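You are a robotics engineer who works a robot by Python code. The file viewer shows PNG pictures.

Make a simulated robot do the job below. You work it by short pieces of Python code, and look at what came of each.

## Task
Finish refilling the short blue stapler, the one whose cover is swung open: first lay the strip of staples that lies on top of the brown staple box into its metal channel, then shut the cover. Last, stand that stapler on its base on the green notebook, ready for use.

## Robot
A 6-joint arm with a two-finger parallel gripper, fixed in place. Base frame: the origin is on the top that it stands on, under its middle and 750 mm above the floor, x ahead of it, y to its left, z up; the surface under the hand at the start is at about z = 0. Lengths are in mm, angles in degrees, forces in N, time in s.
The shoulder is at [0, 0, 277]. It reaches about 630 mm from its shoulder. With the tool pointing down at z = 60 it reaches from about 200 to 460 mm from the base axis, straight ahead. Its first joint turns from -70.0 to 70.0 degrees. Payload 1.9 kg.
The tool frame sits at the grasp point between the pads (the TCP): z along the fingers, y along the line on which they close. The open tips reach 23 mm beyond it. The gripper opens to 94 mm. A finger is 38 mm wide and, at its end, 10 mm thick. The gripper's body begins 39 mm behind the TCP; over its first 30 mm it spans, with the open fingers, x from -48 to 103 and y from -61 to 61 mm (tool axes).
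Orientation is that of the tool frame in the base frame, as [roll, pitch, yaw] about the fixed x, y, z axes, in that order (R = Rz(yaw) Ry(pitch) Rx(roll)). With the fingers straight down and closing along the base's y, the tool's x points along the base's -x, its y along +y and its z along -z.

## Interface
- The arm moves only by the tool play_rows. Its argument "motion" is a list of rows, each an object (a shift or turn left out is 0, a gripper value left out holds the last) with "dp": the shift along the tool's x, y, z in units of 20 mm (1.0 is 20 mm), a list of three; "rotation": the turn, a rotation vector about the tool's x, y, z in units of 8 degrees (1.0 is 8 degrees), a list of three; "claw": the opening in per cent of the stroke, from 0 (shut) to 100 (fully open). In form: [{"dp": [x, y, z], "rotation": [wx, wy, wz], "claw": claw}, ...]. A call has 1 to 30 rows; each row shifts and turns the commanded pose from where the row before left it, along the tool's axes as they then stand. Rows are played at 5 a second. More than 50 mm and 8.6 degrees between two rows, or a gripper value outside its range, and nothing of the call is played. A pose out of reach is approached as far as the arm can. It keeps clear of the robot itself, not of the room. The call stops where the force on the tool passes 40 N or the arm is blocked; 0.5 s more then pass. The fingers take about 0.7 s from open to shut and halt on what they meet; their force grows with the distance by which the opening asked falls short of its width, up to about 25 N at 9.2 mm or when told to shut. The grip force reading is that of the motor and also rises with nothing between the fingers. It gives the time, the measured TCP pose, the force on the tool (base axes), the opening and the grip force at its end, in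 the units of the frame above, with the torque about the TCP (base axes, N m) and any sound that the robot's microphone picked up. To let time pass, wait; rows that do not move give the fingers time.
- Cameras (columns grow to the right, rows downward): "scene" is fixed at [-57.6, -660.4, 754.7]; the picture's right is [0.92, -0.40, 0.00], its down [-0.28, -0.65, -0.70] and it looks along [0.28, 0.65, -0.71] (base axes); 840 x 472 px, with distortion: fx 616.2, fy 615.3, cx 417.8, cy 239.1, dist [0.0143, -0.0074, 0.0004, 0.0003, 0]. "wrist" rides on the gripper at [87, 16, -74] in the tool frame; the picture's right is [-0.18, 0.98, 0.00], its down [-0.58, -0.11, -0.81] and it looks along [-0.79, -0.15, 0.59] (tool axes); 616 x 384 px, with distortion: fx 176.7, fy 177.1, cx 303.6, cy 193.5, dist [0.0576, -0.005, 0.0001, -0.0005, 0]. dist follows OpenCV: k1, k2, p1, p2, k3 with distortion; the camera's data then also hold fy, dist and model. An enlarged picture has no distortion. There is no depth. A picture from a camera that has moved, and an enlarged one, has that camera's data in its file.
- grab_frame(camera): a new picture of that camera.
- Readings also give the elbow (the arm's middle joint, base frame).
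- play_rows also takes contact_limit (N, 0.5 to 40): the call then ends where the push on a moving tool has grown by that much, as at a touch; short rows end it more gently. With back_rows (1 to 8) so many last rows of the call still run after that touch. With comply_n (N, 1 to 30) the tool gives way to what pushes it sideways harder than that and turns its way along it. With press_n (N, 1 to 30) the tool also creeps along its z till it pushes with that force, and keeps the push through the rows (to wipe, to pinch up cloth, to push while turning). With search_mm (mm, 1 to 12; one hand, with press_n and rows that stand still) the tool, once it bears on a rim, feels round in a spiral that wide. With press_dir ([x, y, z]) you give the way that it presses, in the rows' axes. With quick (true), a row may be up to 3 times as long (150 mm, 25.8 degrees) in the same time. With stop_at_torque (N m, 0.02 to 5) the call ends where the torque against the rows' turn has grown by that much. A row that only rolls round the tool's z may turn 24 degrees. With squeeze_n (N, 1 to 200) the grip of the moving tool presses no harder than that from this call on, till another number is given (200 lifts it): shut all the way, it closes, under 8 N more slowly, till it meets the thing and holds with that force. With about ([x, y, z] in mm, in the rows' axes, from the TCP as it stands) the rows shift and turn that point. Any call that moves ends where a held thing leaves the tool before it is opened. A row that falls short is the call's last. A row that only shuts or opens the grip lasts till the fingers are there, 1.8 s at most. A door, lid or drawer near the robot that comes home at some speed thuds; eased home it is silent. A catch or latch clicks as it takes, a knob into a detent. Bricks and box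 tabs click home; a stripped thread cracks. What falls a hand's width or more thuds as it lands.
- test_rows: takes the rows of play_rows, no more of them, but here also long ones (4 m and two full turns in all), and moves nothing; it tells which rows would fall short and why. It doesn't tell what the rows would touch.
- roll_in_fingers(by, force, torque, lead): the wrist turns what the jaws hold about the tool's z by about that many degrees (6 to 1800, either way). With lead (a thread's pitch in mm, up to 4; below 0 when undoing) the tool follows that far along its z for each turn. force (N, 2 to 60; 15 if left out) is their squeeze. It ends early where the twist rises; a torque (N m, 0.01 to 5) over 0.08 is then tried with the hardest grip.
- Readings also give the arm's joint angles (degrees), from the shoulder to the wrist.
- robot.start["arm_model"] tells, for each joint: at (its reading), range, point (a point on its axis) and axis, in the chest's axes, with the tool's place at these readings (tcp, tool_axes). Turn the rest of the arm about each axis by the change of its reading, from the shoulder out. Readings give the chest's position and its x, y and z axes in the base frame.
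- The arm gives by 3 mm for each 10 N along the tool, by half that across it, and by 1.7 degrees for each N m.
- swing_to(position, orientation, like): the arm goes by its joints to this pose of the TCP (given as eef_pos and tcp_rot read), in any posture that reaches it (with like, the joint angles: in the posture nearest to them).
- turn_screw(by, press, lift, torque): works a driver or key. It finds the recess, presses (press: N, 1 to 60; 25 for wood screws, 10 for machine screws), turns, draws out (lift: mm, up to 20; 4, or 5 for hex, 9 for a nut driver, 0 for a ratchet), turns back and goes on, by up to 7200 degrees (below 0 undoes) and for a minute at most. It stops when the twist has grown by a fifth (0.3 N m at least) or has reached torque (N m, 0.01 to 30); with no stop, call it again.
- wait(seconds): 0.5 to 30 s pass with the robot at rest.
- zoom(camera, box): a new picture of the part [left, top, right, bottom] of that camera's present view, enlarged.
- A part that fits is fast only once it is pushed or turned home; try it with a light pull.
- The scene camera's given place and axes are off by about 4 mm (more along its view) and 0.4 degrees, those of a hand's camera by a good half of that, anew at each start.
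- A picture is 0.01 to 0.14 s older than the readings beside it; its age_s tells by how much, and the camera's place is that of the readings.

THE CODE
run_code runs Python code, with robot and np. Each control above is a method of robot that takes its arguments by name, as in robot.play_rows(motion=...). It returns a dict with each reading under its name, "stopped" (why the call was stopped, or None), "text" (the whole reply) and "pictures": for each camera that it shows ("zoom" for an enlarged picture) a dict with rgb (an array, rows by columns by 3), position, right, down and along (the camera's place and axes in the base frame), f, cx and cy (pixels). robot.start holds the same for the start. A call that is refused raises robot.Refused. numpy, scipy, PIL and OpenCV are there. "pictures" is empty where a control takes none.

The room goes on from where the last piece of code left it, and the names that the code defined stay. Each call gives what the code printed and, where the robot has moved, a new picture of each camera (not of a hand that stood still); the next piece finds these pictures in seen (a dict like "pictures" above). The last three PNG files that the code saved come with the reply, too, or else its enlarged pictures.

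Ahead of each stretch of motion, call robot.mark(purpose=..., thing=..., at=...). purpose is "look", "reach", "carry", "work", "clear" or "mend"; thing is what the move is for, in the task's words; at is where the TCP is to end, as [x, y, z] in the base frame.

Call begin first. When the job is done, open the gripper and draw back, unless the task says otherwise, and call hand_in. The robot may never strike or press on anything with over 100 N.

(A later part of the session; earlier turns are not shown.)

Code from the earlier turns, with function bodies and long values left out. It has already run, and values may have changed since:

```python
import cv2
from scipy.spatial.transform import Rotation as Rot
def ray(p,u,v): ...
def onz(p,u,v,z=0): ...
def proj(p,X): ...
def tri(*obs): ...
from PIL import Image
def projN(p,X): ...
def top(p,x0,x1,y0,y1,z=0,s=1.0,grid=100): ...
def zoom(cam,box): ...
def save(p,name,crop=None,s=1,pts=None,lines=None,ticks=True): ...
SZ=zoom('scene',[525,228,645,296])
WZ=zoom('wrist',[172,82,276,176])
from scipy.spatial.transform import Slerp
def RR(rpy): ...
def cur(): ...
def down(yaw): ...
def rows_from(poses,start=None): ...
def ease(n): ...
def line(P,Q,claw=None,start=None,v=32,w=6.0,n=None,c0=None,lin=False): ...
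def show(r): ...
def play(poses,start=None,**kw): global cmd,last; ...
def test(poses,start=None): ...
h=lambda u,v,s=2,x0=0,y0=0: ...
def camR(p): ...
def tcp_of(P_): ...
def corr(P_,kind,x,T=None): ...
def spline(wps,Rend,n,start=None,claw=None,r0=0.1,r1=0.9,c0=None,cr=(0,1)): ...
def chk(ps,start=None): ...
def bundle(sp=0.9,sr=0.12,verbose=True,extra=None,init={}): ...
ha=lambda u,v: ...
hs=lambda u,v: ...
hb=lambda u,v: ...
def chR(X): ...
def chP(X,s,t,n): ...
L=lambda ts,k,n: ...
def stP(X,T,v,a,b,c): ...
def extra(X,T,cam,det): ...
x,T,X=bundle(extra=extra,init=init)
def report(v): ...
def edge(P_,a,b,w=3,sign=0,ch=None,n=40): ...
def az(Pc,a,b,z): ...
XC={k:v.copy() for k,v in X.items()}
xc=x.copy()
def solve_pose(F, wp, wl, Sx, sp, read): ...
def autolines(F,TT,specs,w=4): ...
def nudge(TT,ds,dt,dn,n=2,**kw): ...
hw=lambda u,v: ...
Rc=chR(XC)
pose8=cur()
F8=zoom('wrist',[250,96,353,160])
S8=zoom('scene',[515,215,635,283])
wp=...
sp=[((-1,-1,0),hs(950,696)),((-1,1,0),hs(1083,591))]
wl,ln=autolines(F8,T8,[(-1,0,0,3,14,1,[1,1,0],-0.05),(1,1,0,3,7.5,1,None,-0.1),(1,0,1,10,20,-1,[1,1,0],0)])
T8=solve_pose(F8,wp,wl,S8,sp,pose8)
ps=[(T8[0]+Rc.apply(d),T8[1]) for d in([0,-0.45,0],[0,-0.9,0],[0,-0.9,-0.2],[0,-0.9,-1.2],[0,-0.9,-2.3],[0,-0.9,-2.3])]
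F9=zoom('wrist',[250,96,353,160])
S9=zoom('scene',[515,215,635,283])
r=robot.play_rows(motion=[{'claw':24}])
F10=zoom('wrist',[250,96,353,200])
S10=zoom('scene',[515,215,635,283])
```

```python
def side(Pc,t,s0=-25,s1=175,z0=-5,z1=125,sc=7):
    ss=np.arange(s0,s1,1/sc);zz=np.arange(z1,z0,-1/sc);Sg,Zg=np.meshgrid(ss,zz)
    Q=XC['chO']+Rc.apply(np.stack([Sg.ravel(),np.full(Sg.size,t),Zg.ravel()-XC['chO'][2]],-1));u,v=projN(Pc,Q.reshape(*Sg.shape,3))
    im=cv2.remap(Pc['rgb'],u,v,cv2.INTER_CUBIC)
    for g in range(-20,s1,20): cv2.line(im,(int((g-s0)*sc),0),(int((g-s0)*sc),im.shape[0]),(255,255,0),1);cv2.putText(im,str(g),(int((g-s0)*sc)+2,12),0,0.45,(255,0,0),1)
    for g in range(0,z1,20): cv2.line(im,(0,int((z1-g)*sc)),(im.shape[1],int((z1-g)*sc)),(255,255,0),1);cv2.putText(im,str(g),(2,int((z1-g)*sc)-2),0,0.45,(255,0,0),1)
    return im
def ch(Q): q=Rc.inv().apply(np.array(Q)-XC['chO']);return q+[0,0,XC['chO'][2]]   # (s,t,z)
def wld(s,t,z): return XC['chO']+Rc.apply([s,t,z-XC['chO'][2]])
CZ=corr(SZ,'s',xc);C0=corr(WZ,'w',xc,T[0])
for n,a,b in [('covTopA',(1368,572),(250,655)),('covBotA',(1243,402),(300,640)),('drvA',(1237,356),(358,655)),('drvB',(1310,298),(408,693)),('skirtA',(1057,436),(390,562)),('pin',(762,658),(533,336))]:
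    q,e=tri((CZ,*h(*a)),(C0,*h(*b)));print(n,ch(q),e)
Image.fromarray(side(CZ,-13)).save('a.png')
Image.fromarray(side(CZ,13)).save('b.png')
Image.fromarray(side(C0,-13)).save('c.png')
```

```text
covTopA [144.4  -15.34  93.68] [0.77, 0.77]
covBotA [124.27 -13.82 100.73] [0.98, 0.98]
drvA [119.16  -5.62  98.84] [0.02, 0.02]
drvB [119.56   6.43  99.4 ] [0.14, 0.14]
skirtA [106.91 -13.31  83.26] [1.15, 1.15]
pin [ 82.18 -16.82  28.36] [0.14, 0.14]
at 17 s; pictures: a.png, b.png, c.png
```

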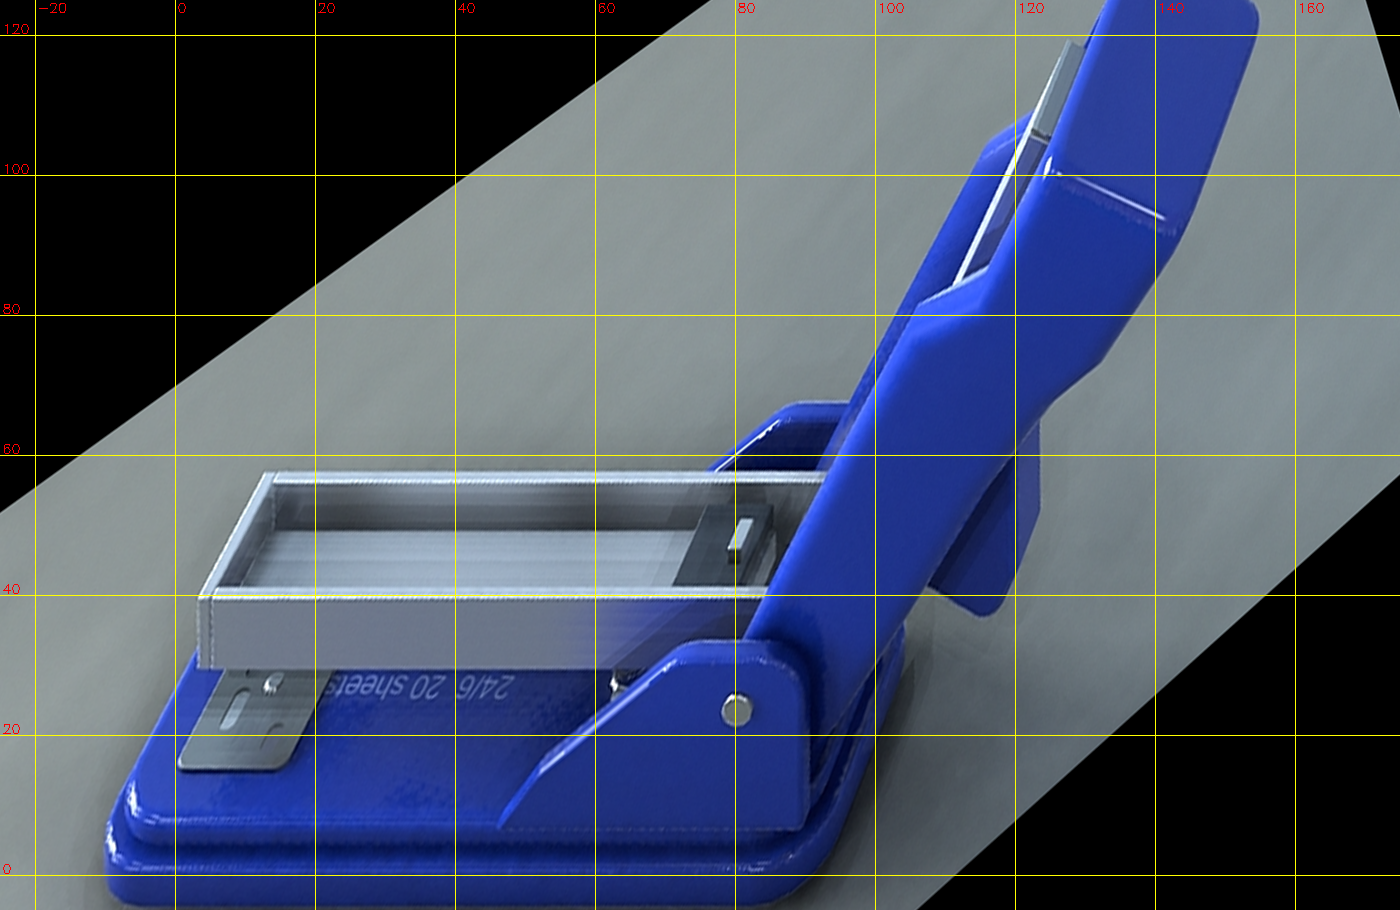

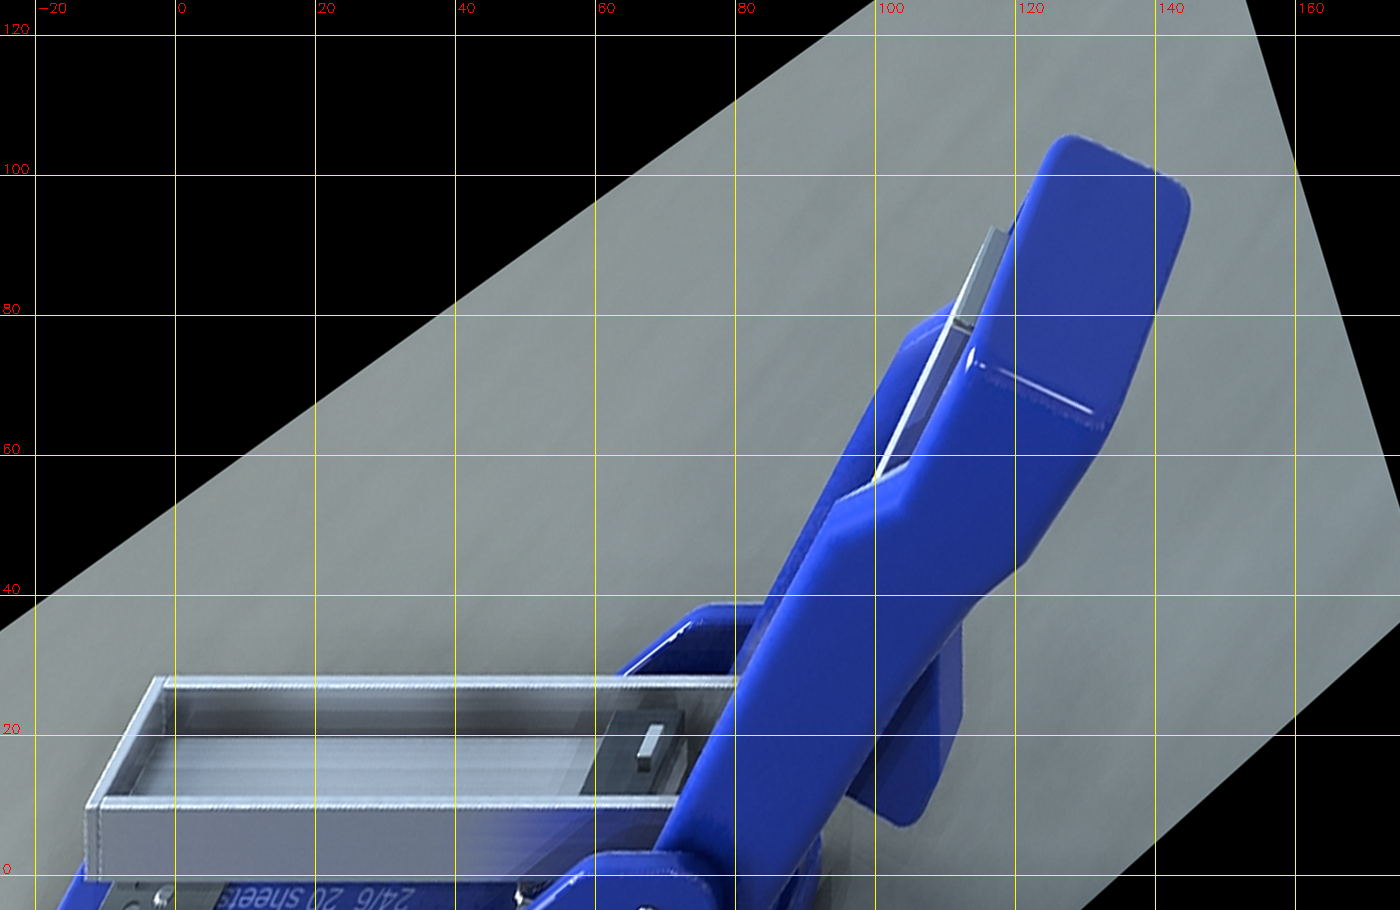

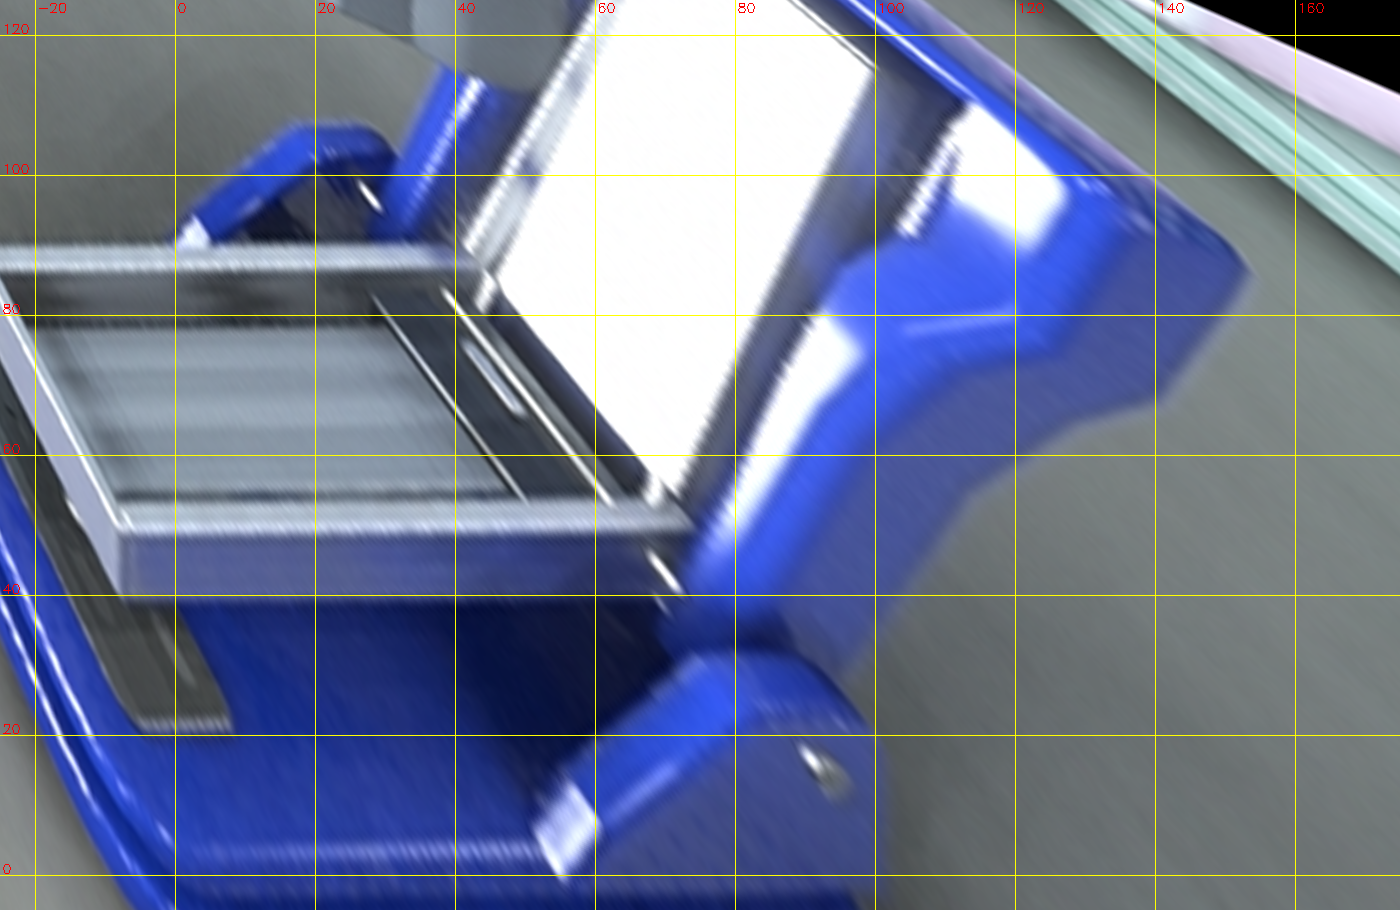

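```python
es,et,ez=Rc.apply([1,0,0]),Rc.apply([0,1,0]),np.array([0,0,1.])
R0s=down(108.65)
def ori(al,ph): 
    return Rot.from_rotvec(-np.radians(al)*et)*Rot.from_rotvec(np.radians(ph)*es)*R0s
print([ (ori(18,25).apply([0,0,1])@e).round(2) for e in(es,et,ez)],[ (ori(18,25).apply([1,0,0])@e).round(2) for e in(es,et,ez)])
HG=np.array([82.2,28.4])
def cov(a,b,th):
    g=np.radians(65+th);return HG+a*np.array([np.cos(g),np.sin(g)])+b*np.array([np.sin(g),-np.cos(g)])
def pushpose(th,gap=0):
    al=np.interp(th,[0,35],[17,0]);ph=np.interp(th,[0,35,70,100],[27,24,11,0]);R=ori(al,ph)
    a=np.radians(al);u=np.interp(th,[0,35],[21,11.5])
    E1=cov(85.3,28.0,th)+u*np.array([np.sin(a),-np.cos(a)])+gap*np.array([np.cos(a),np.sin(a)])
    E2=cov(74,27.2+10*np.sin(np.radians(ph))*np.clip((th-35)/60,0,1)+gap,th)
    w=np.clip((th-28)/14,0,1);E=E1*(1-w)+E2*w
    tE=np.interp(th,[0,35,70],[u*np.tan(np.radians(ph))*0.9,3,3])*(1 if th<70 else np.interp(th,[70,100],[1,0]))
    return wld(E[0],tE,E[1])-R.apply([19,0,23]),R
for th in(0,10,20,30,40,55,70,85,100,115):
    p_,R_=pushpose(th);W_=p_-167*R_.apply([0,0,1]);print(th,ch(p_),p_,np.linalg.norm(W_-[0,0,277]).round(0))
Pa,Ra=pushpose(0,gap=5)
st=(wld(33,0,57.9),down(108.6))
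up=Pa-Ra.apply([0,0,1])*0+np.array([0,0,1])*30-es*4
ps=spline([wld(35,0,85),wld(75,-6,140),wld(140,-6,150),wld(*(ch(Pa)+[-3,0,22])),Pa],Ra,16,start=st,claw=0,r0=0.1,r1=0.72,cr=(0.12,0.5))
def lowest(q):
    c_=[ch(q[0]+q[1].apply([a,b,23])) for a in(19,-19) for b in(-10,10)];return min(c_,key=lambda v:v[2])
for q in ps: print(ch(q[0]),lowest(q),round(q[2]),np.linalg.norm(q[0]-167*q[1].apply([0,0,1])-[0,0,277]).round(0))
print(robot.test_rows(motion=rows_from(ps+[pushpose(t) for t in range(0,116,10)],st))['text'])
```

```text
[np.float64(0.28), np.float64(0.42), np.float64(-0.86)] [np.float64(-0.95), np.float64(0.0), np.float64(-0.31)]
0 [161.94  -0.81  98.95] [ 471.14 -240.88   98.95] 447.0
10 [149.4   -3.51 109.85] [ 464.57 -229.86  109.85] 445.0
20 [135.71  -5.27 118.53] [ 458.52 -217.45  118.53] 444.0
30 [121.25  -6.19 124.91] [ 453.03 -204.04  124.91] 444.0
40 [108.27  -5.67 128.24] [ 449.37 -191.58  128.24] 444.0
55 [ 88.58  -3.56 128.61] [ 445.07 -172.25  128.61] 442.0
70 [ 68.89  -1.39 123.32] [ 440.83 -152.9   123.32] 442.0
85 [ 51.11  -0.7  112.54] [ 435.79 -135.84  112.54] 444.0
100 [36.76 -0.   96.83] [ 431.87 -122.01   96.83] 449.0
115 [27.2 -0.  78.6] [ 428.82 -112.95   78.6 ] 445.0
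[33.11  0.   63.45] [14.1  -9.98 40.45] 24 449.0
[33.6   0.01 71.55] [14.59 -9.98 48.55] 24 449.0
[34.63  0.01 81.88] [15.93 -9.58 58.46] 23 445.0
[37.58 -0.33 94.99] [19.66 -8.91 70.59] 19 436.0
[ 45.99  -1.72 111.74] [28.97 -9.11 86.33] 15 429.0
[ 58.89  -3.81 128.44] [ 42.86  -9.84 102.04] 10 424.0
[ 73.69  -5.85 139.5 ] [ 58.72 -10.39 112.19] 5 421.0
[ 91.39  -7.08 144.25] [ 77.53 -10.03 116.15] 0 420.0
[113.2   -7.36 147.84] [100.46  -8.67 119.09] 0 423.0
[132.94  -6.66 149.77] [121.31  -6.32 120.53] 0 428.0
[146.71  -4.85 147.64] [135.86  -3.32 118.15] 0 432.0
[157.72  -2.17 135.59] [146.87  -0.63 106.1 ] 0 442.0
[163.57  -0.82 123.04] [152.72   0.71  93.54] 0 447.0
[165.52  -0.8  113.69] [154.67   0.73  84.2 ] 0 449.0
[166.5   -0.81 105.91] [155.65   0.72  76.42] 0 450.0
[166.73  -0.81 100.41] [155.87   0.72  70.91] 0 451.0
every row is in reach
at 17 s; pictures: scene, wrist
```

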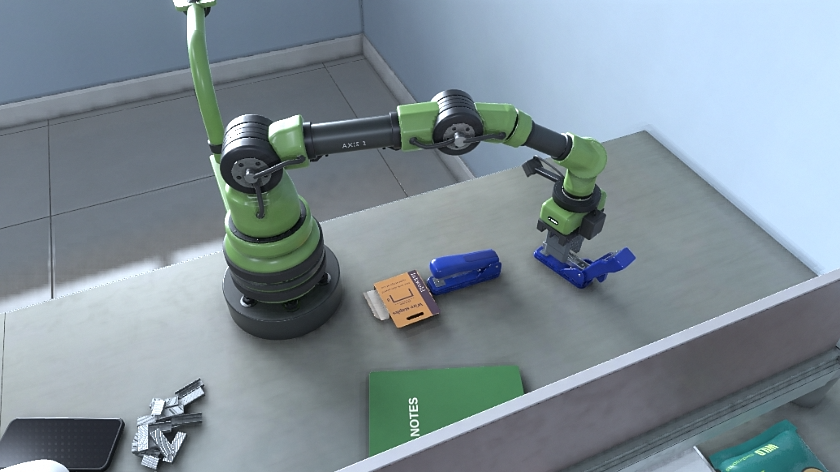

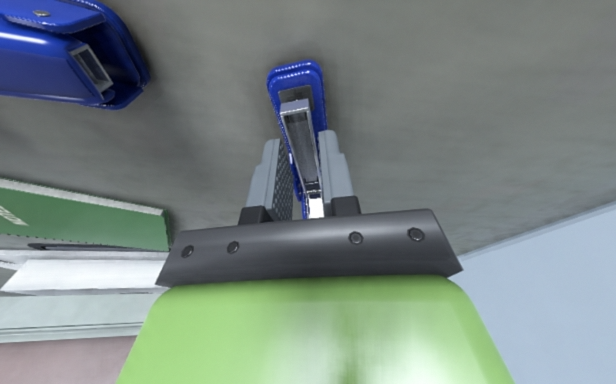

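```python
robot.mark(purpose='reach',thing='cover of the short blue stapler',at=list(map(float,Pa)))
r=play(ps+[ps[-1]],start=st)
SA=zoom('scene',[525,205,685,295]);FA=zoom('wrist',[200,20,410,230])
save(SA,'c.png',s=2);save(FA,'a.png',s=2)
print(ch(r['eef_pos']),ch(tcp_of(FA)[0]),ch(Pa))
```

```text
{'stopped': None, 'clock': 20.2, 'eef_pos': [470.8, -246.9, 98.8], 'tcp_rot': [153.1, 16.7, 108.7], 'force': [0.5, 0.2, -0.3], 'torque': [-0.01, 0.03, 0.0], 'gripper_width': 0.0, 'grip_force': 2.2, 'joint angles': [30.8, 77.5, 0.0, 38.5, 7.2, 41.3, 13.9]}
["joints allow a turn about the tool's z of: [150.0, -180.0]"]
[167.54  -3.05  98.8 ] [166.95  -3.65 100.42] [166.73  -0.81 100.41]
at 20 s; pictures: scene, wrist, c.png, a.png
```

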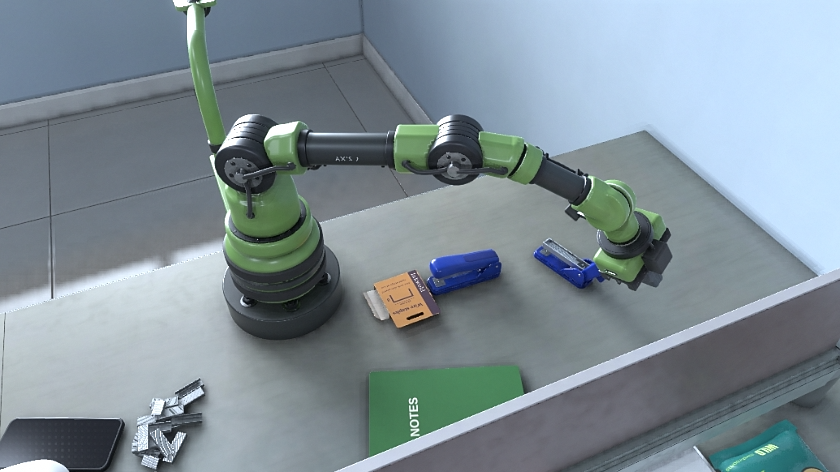

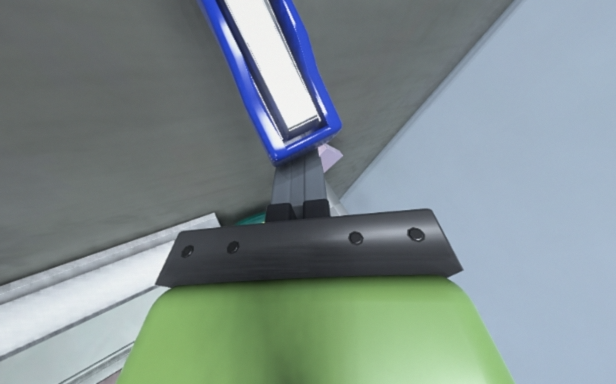

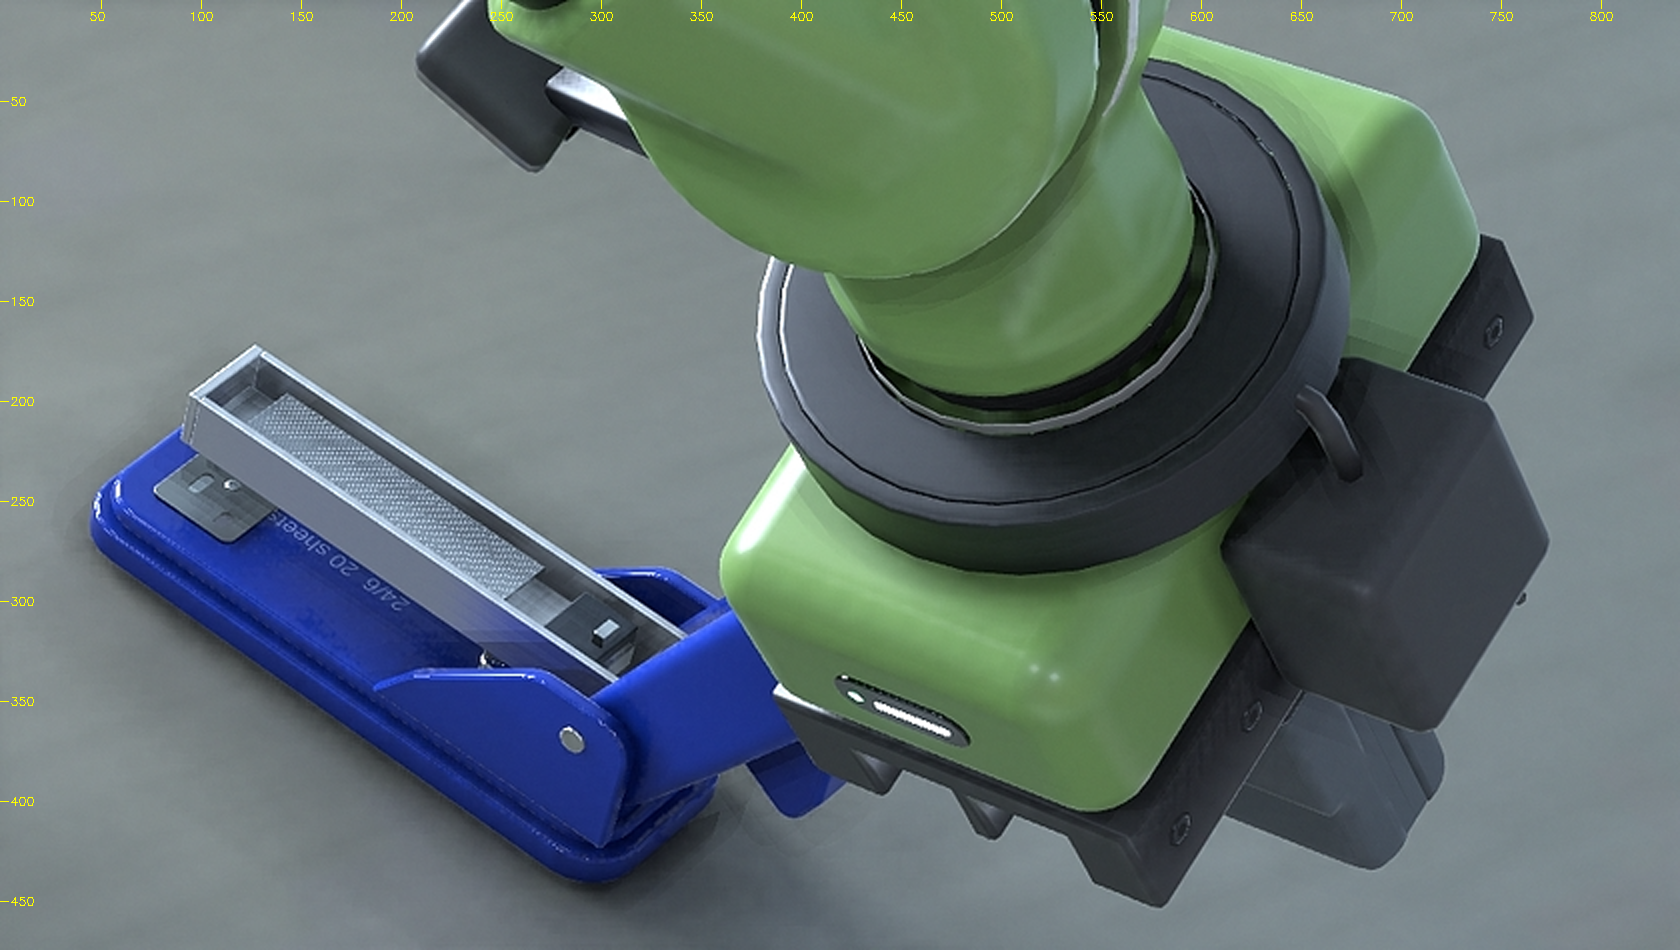

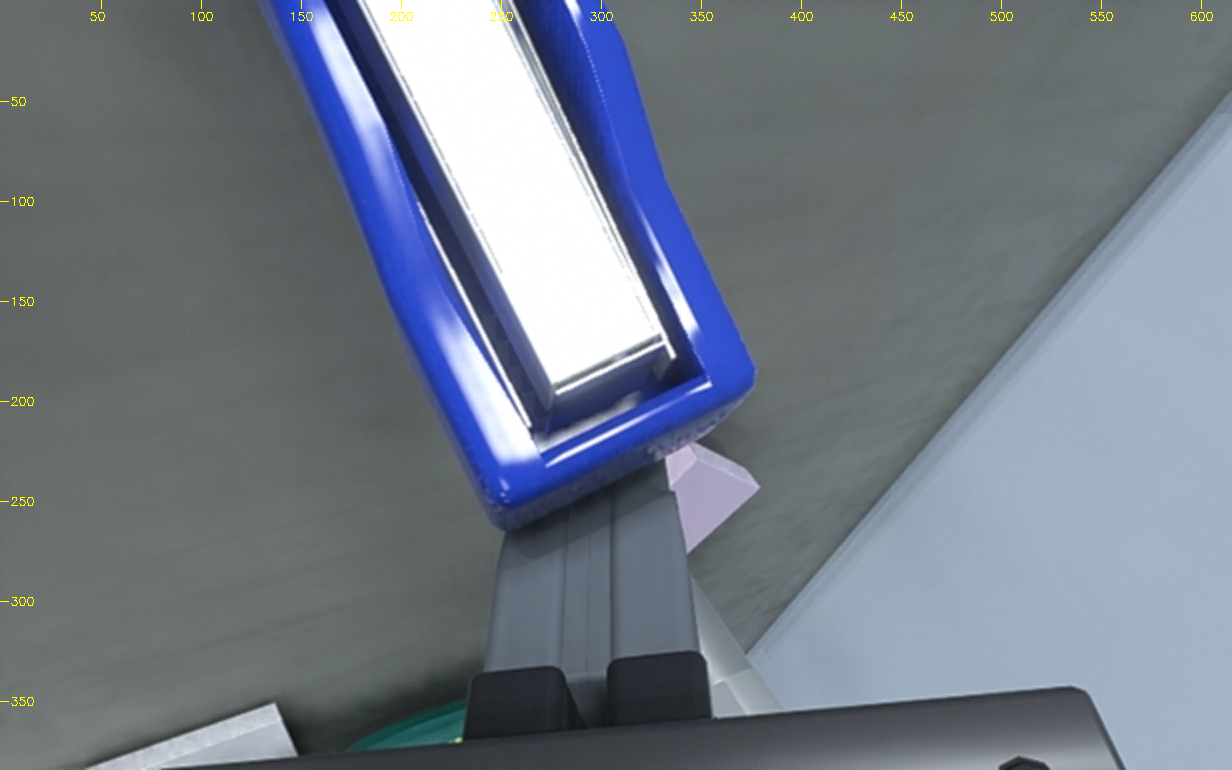

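```python
def est(F):
    b=tcp_of(F);p,R=cur();return ((b[0]+p)/2,Slerp([0,1],Rot.concatenate([b[1],R]))(0.5))
st=est(FA)
ps=[pushpose(0,gap=2)]+[pushpose(t) for t in(1,5,10,15,20,25,30,35,40)]
robot.mark(purpose='work',thing='cover of the short blue stapler',at=list(map(float,ps[-1][0])))
r=play(ps,start=st,contact_limit=4)
SB=zoom('scene',[525,205,685,295]);FB=zoom('wrist',[200,0,410,230])
save(SB,'c.png',s=2);save(FB,'a.png',s=2)
print(ch(est(FB)[0]),ch(ps[-1][0]))
```

```text
{'stopped': None, 'clock': 23.5, 'eef_pos': [451.2, -191.2, 126.9], 'tcp_rot': [157.9, 0.1, 108.6], 'force': [-0.1, -1.5, 0.5], 'torque': [0.05, 0.0, 0.01], 'gripper_width': 0.0, 'grip_force': 2.1, 'joint angles': [28.3, 69.8, 0.0, 44.4, 3.9, 60.9, 16.1]}
["joints allow a turn about the tool's z of: [150.0, -180.0]"]
[108.24  -3.89 126.94] [108.27  -5.67 128.24]
at 24 s; pictures: scene, wrist, c.png, a.png
```

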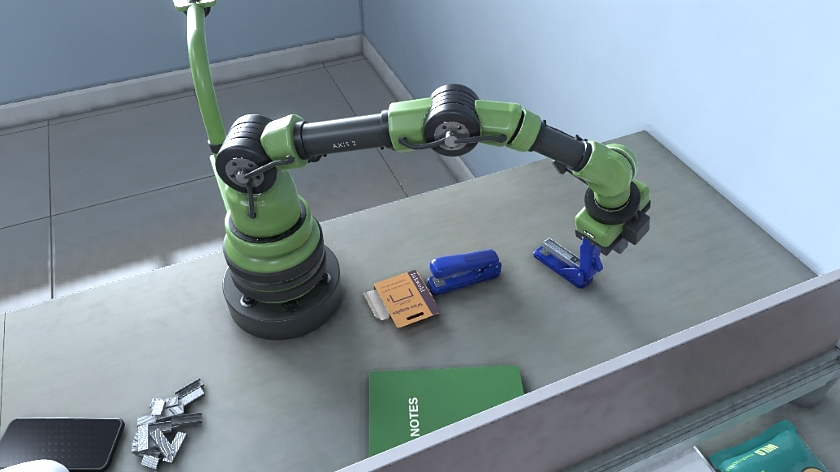

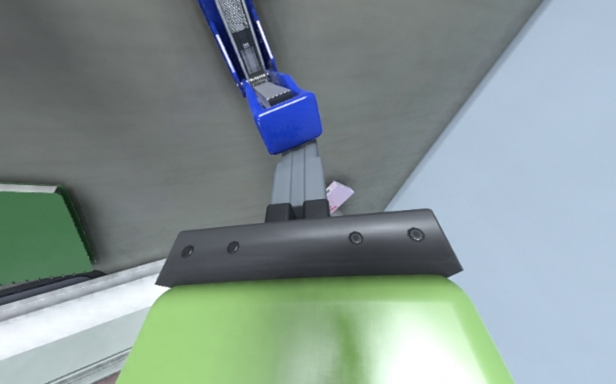

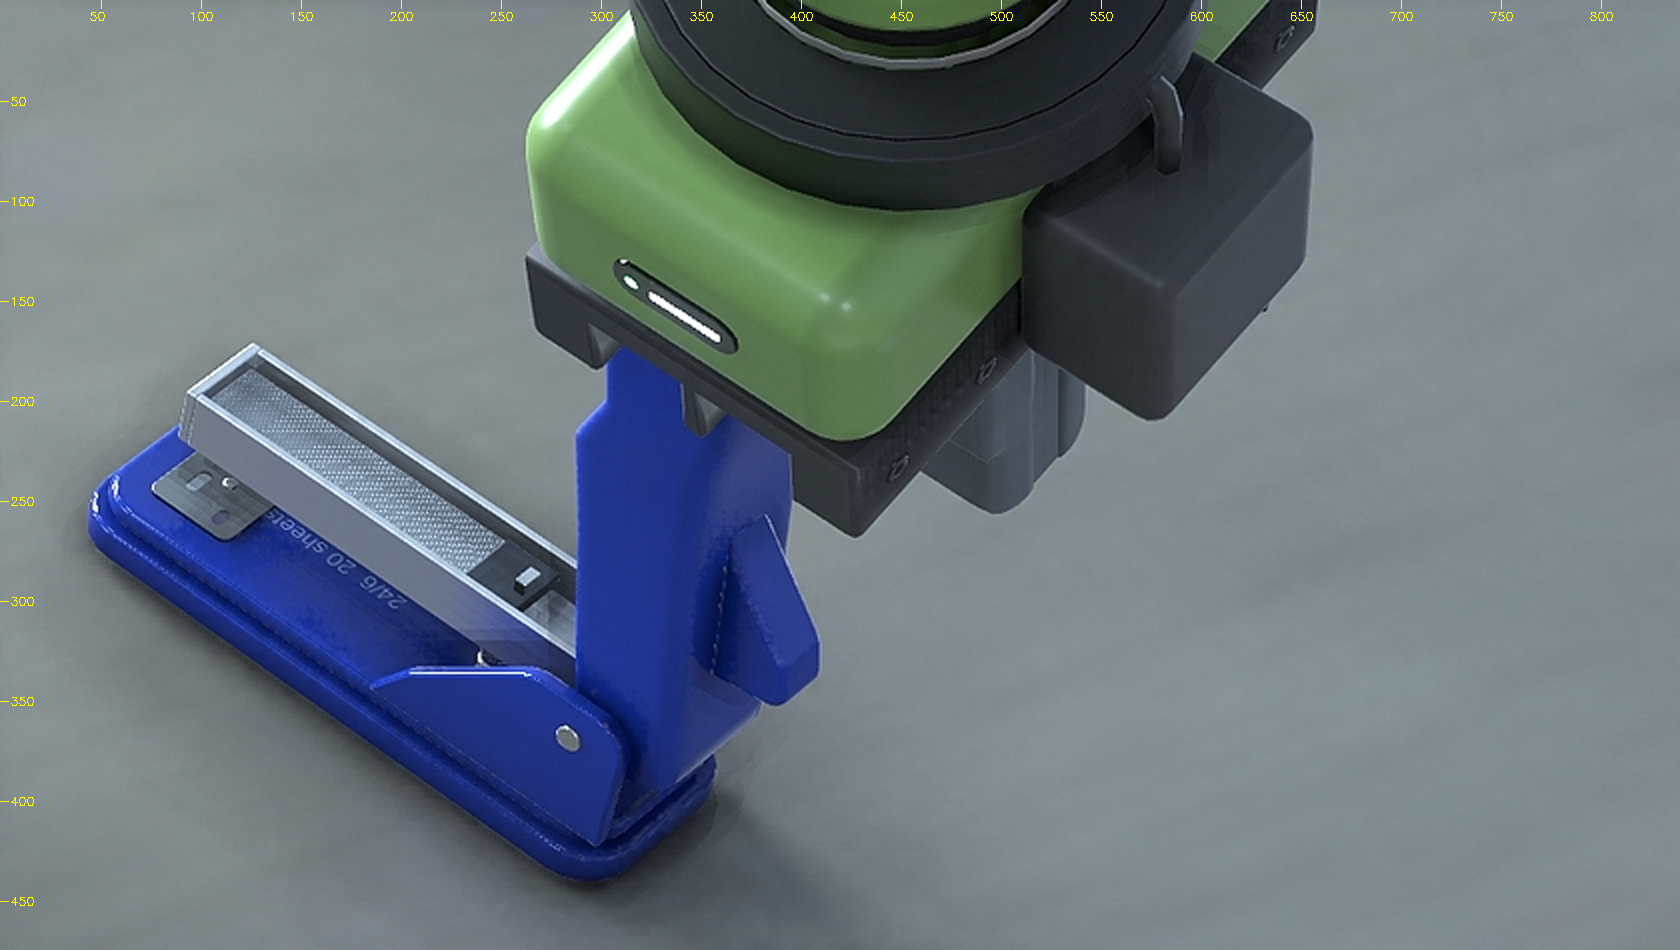

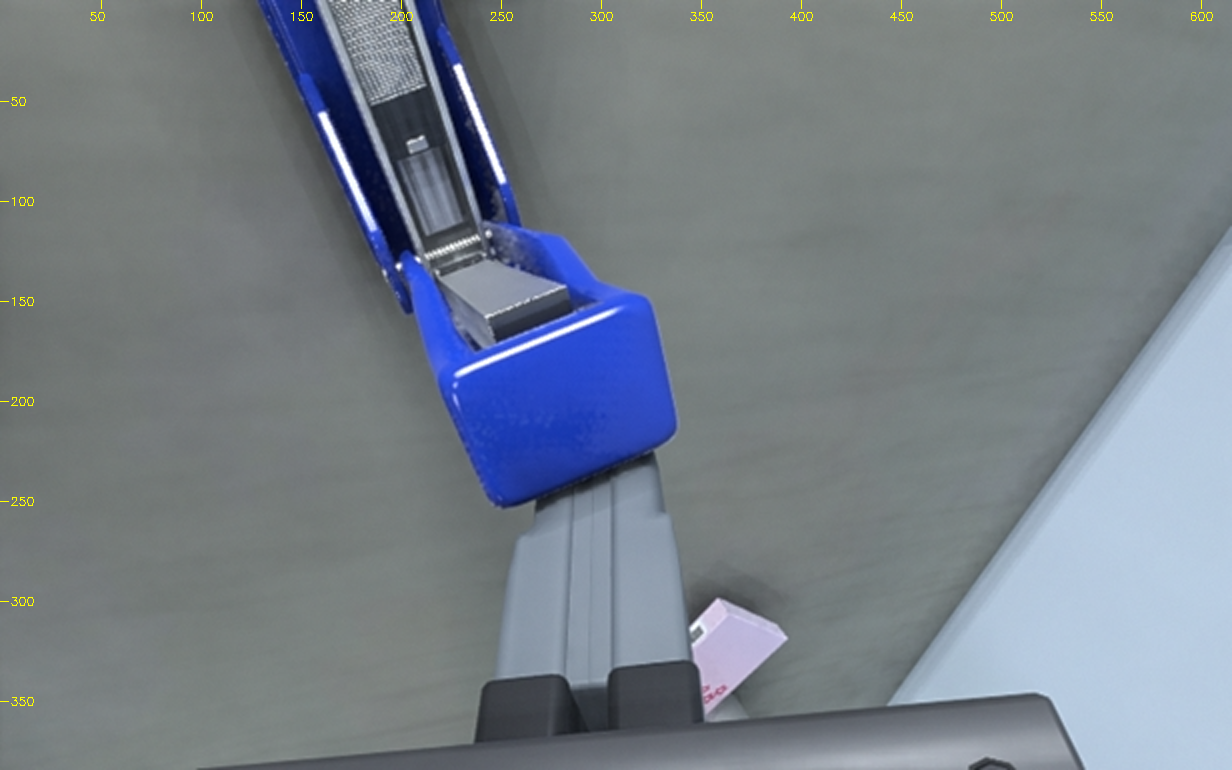

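```python
st=est(FB)
ps=[pushpose(t) for t in(45,51,57,63,69,75,81,87,93,99,103)]
ps=[(p_-es*1.0,R_) for p_,R_ in ps]
robot.mark(purpose='work',thing='cover of the short blue stapler',at=list(map(float,ps[-1][0])))
r=play(ps,start=st,contact_limit=4)
SC=zoom('scene',[505,205,645,295]);FC=zoom('wrist',[220,20,390,200])
save(SC,'c.png',s=2);save(FC,'a.png',s=2)
print(ch(est(FC)[0]),ch(ps[-1][0]))
```

```text
{'stopped': None, 'clock': 27.5, 'eef_pos': [430.5, -118.4, 94.6], 'tcp_rot': [179.9, 0.0, 108.6], 'force': [0.9, 0.0, -0.8], 'torque': [-0.02, 0.03, 0.0], 'gripper_width': 0.0, 'grip_force': 2.1, 'joint angles': [15.4, 73.3, 0.0, 42.5, -21.1, 75.6, 34.9]}
["joints allow a turn about the tool's z of: [130.0, -200.0]"]
[31.96 -0.08 94.71] [33.47 -0.   93.39]
at 28 s; pictures: scene, wrist, c.png, a.png
```

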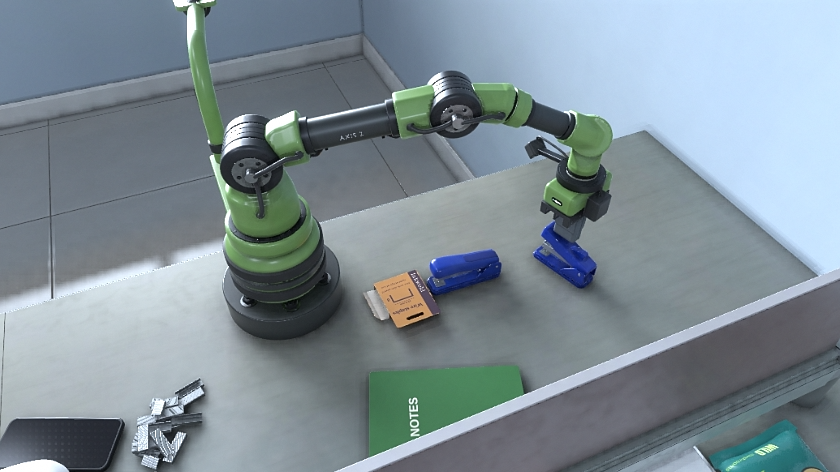

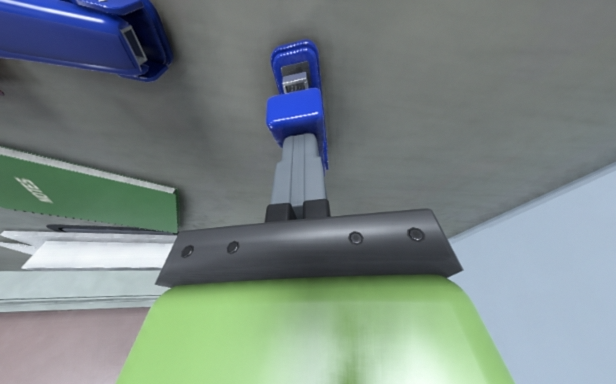

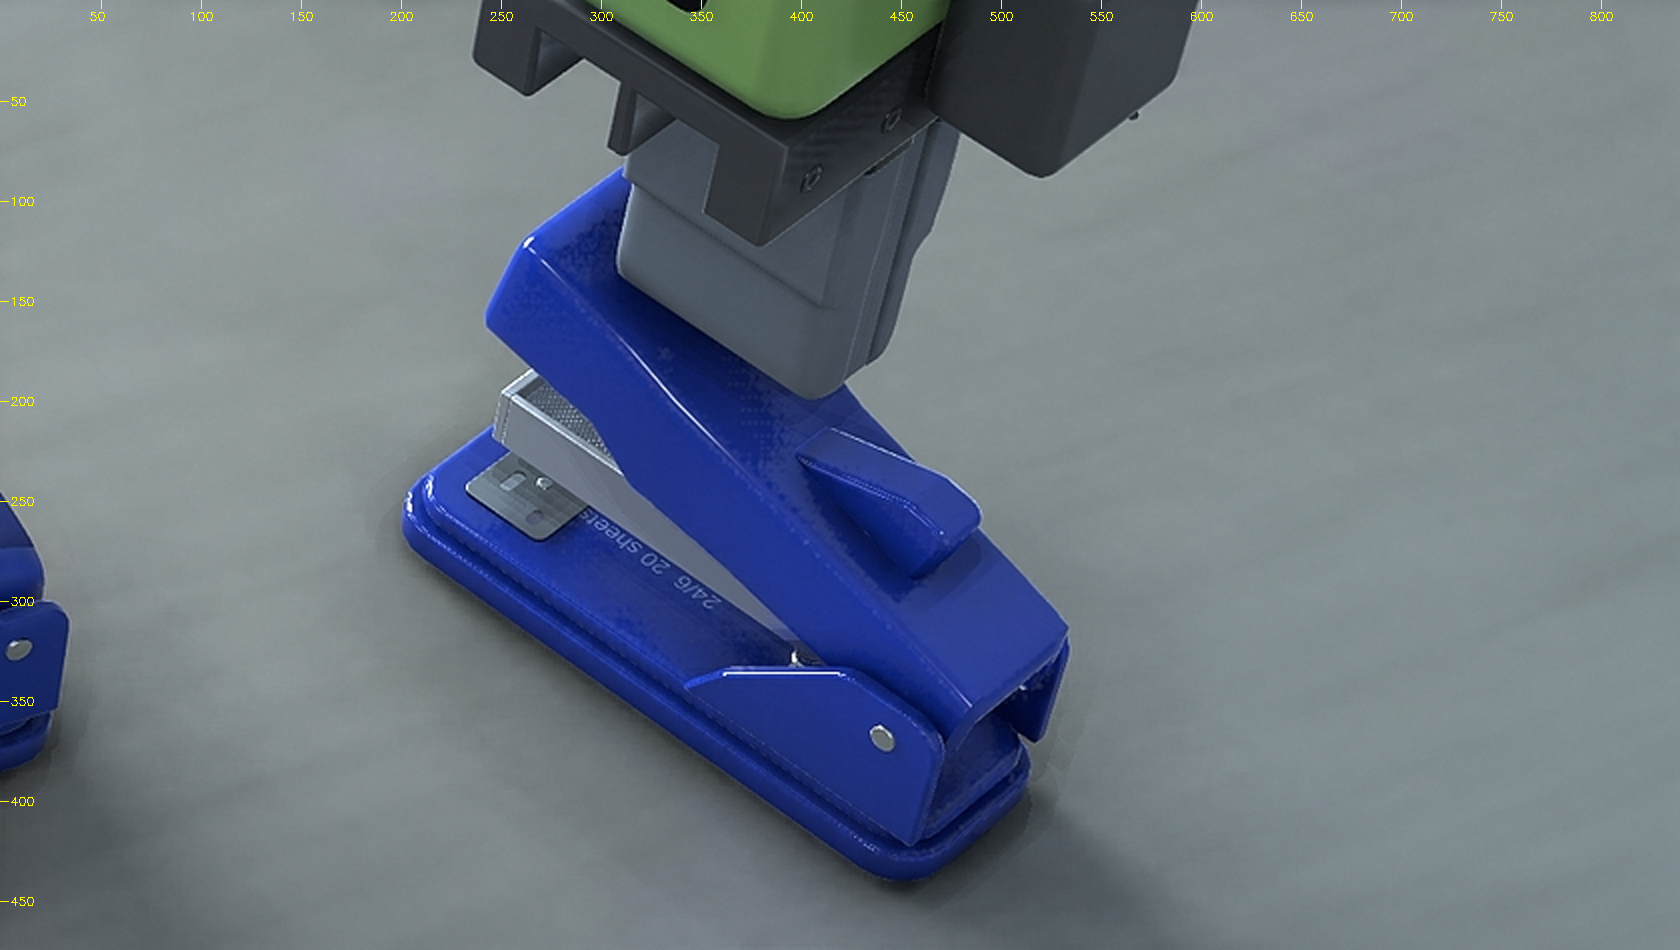

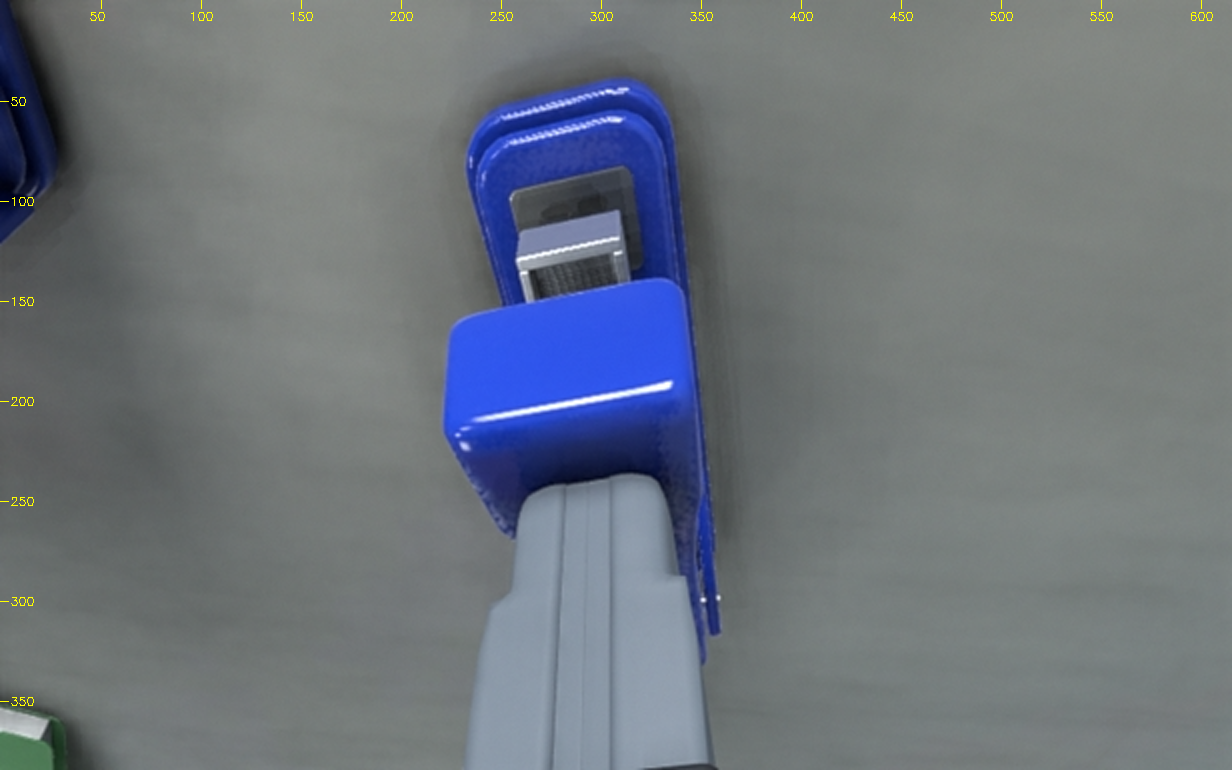

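```python
st=est(FC)
s0=ch(st[0])
ps=[(wld(s,0,z),R0s) for s,z in[(30.3,90.5),(28.8,86.5),(27.5,83),(26.5,80),(25.7,77.5),(25,75),(24.5,73)]]
robot.mark(purpose='work',thing='cover of the short blue stapler',at=list(map(float,ps[-1][0])))
r=play(ps,start=st,contact_limit=6)
SD=zoom('scene',[505,205,645,295]);FD=zoom('wrist',[220,20,390,200])
save(SD,'c.png',s=2);save(FD,'a.png',s=2)
print(ch(est(FD)[0]),ch(ps[-1][0]));print(r['text'])
```

```text
{'stopped': None, 'clock': 29.4, 'eef_pos': [429.1, -109.9, 74.7], 'tcp_rot': [179.9, -0.1, 108.6], 'force': [-0.1, -0.5, 2.3], 'torque': [0.02, 0.05, 0.0], 'gripper_width': 0.0, 'grip_force': 2.5, 'joint angles': [14.6, 74.9, 0.0, 44.9, -19.3, 70.7, 37.2]}
["joints allow a turn about the tool's z of: [130.0, -210.0]", 'heard: click']
[24.39  0.52 74.53] [24.5  0.  73. ]
clock: 29.4
eef_pos: [429.1, -109.9, 74.7]
tcp_rot: [179.9, -0.1, 108.6]
force: [-0.1, -0.5, 2.3]
torque: [0.02, 0.05, 0.0]
gripper_width: 0.0
grip_force: 2.5
joint angles: [14.6, 74.9, 0.0, 44.9, -19.3, 70.7, 37.2]
elbow: [248.0, -66.4, 321.9]
joints allow a turn about the tool's z of: [130.0, -210.0]
chest position: [0.6, 0.0, 277.0]
chest axes: [[1.0, 0.0, 0.0], [0.0, 1.0, 0.0], [0.0, 0.0, 1.0]]
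heard: click
at 29 s; pictures: scene, wrist, c.png, a.png
```

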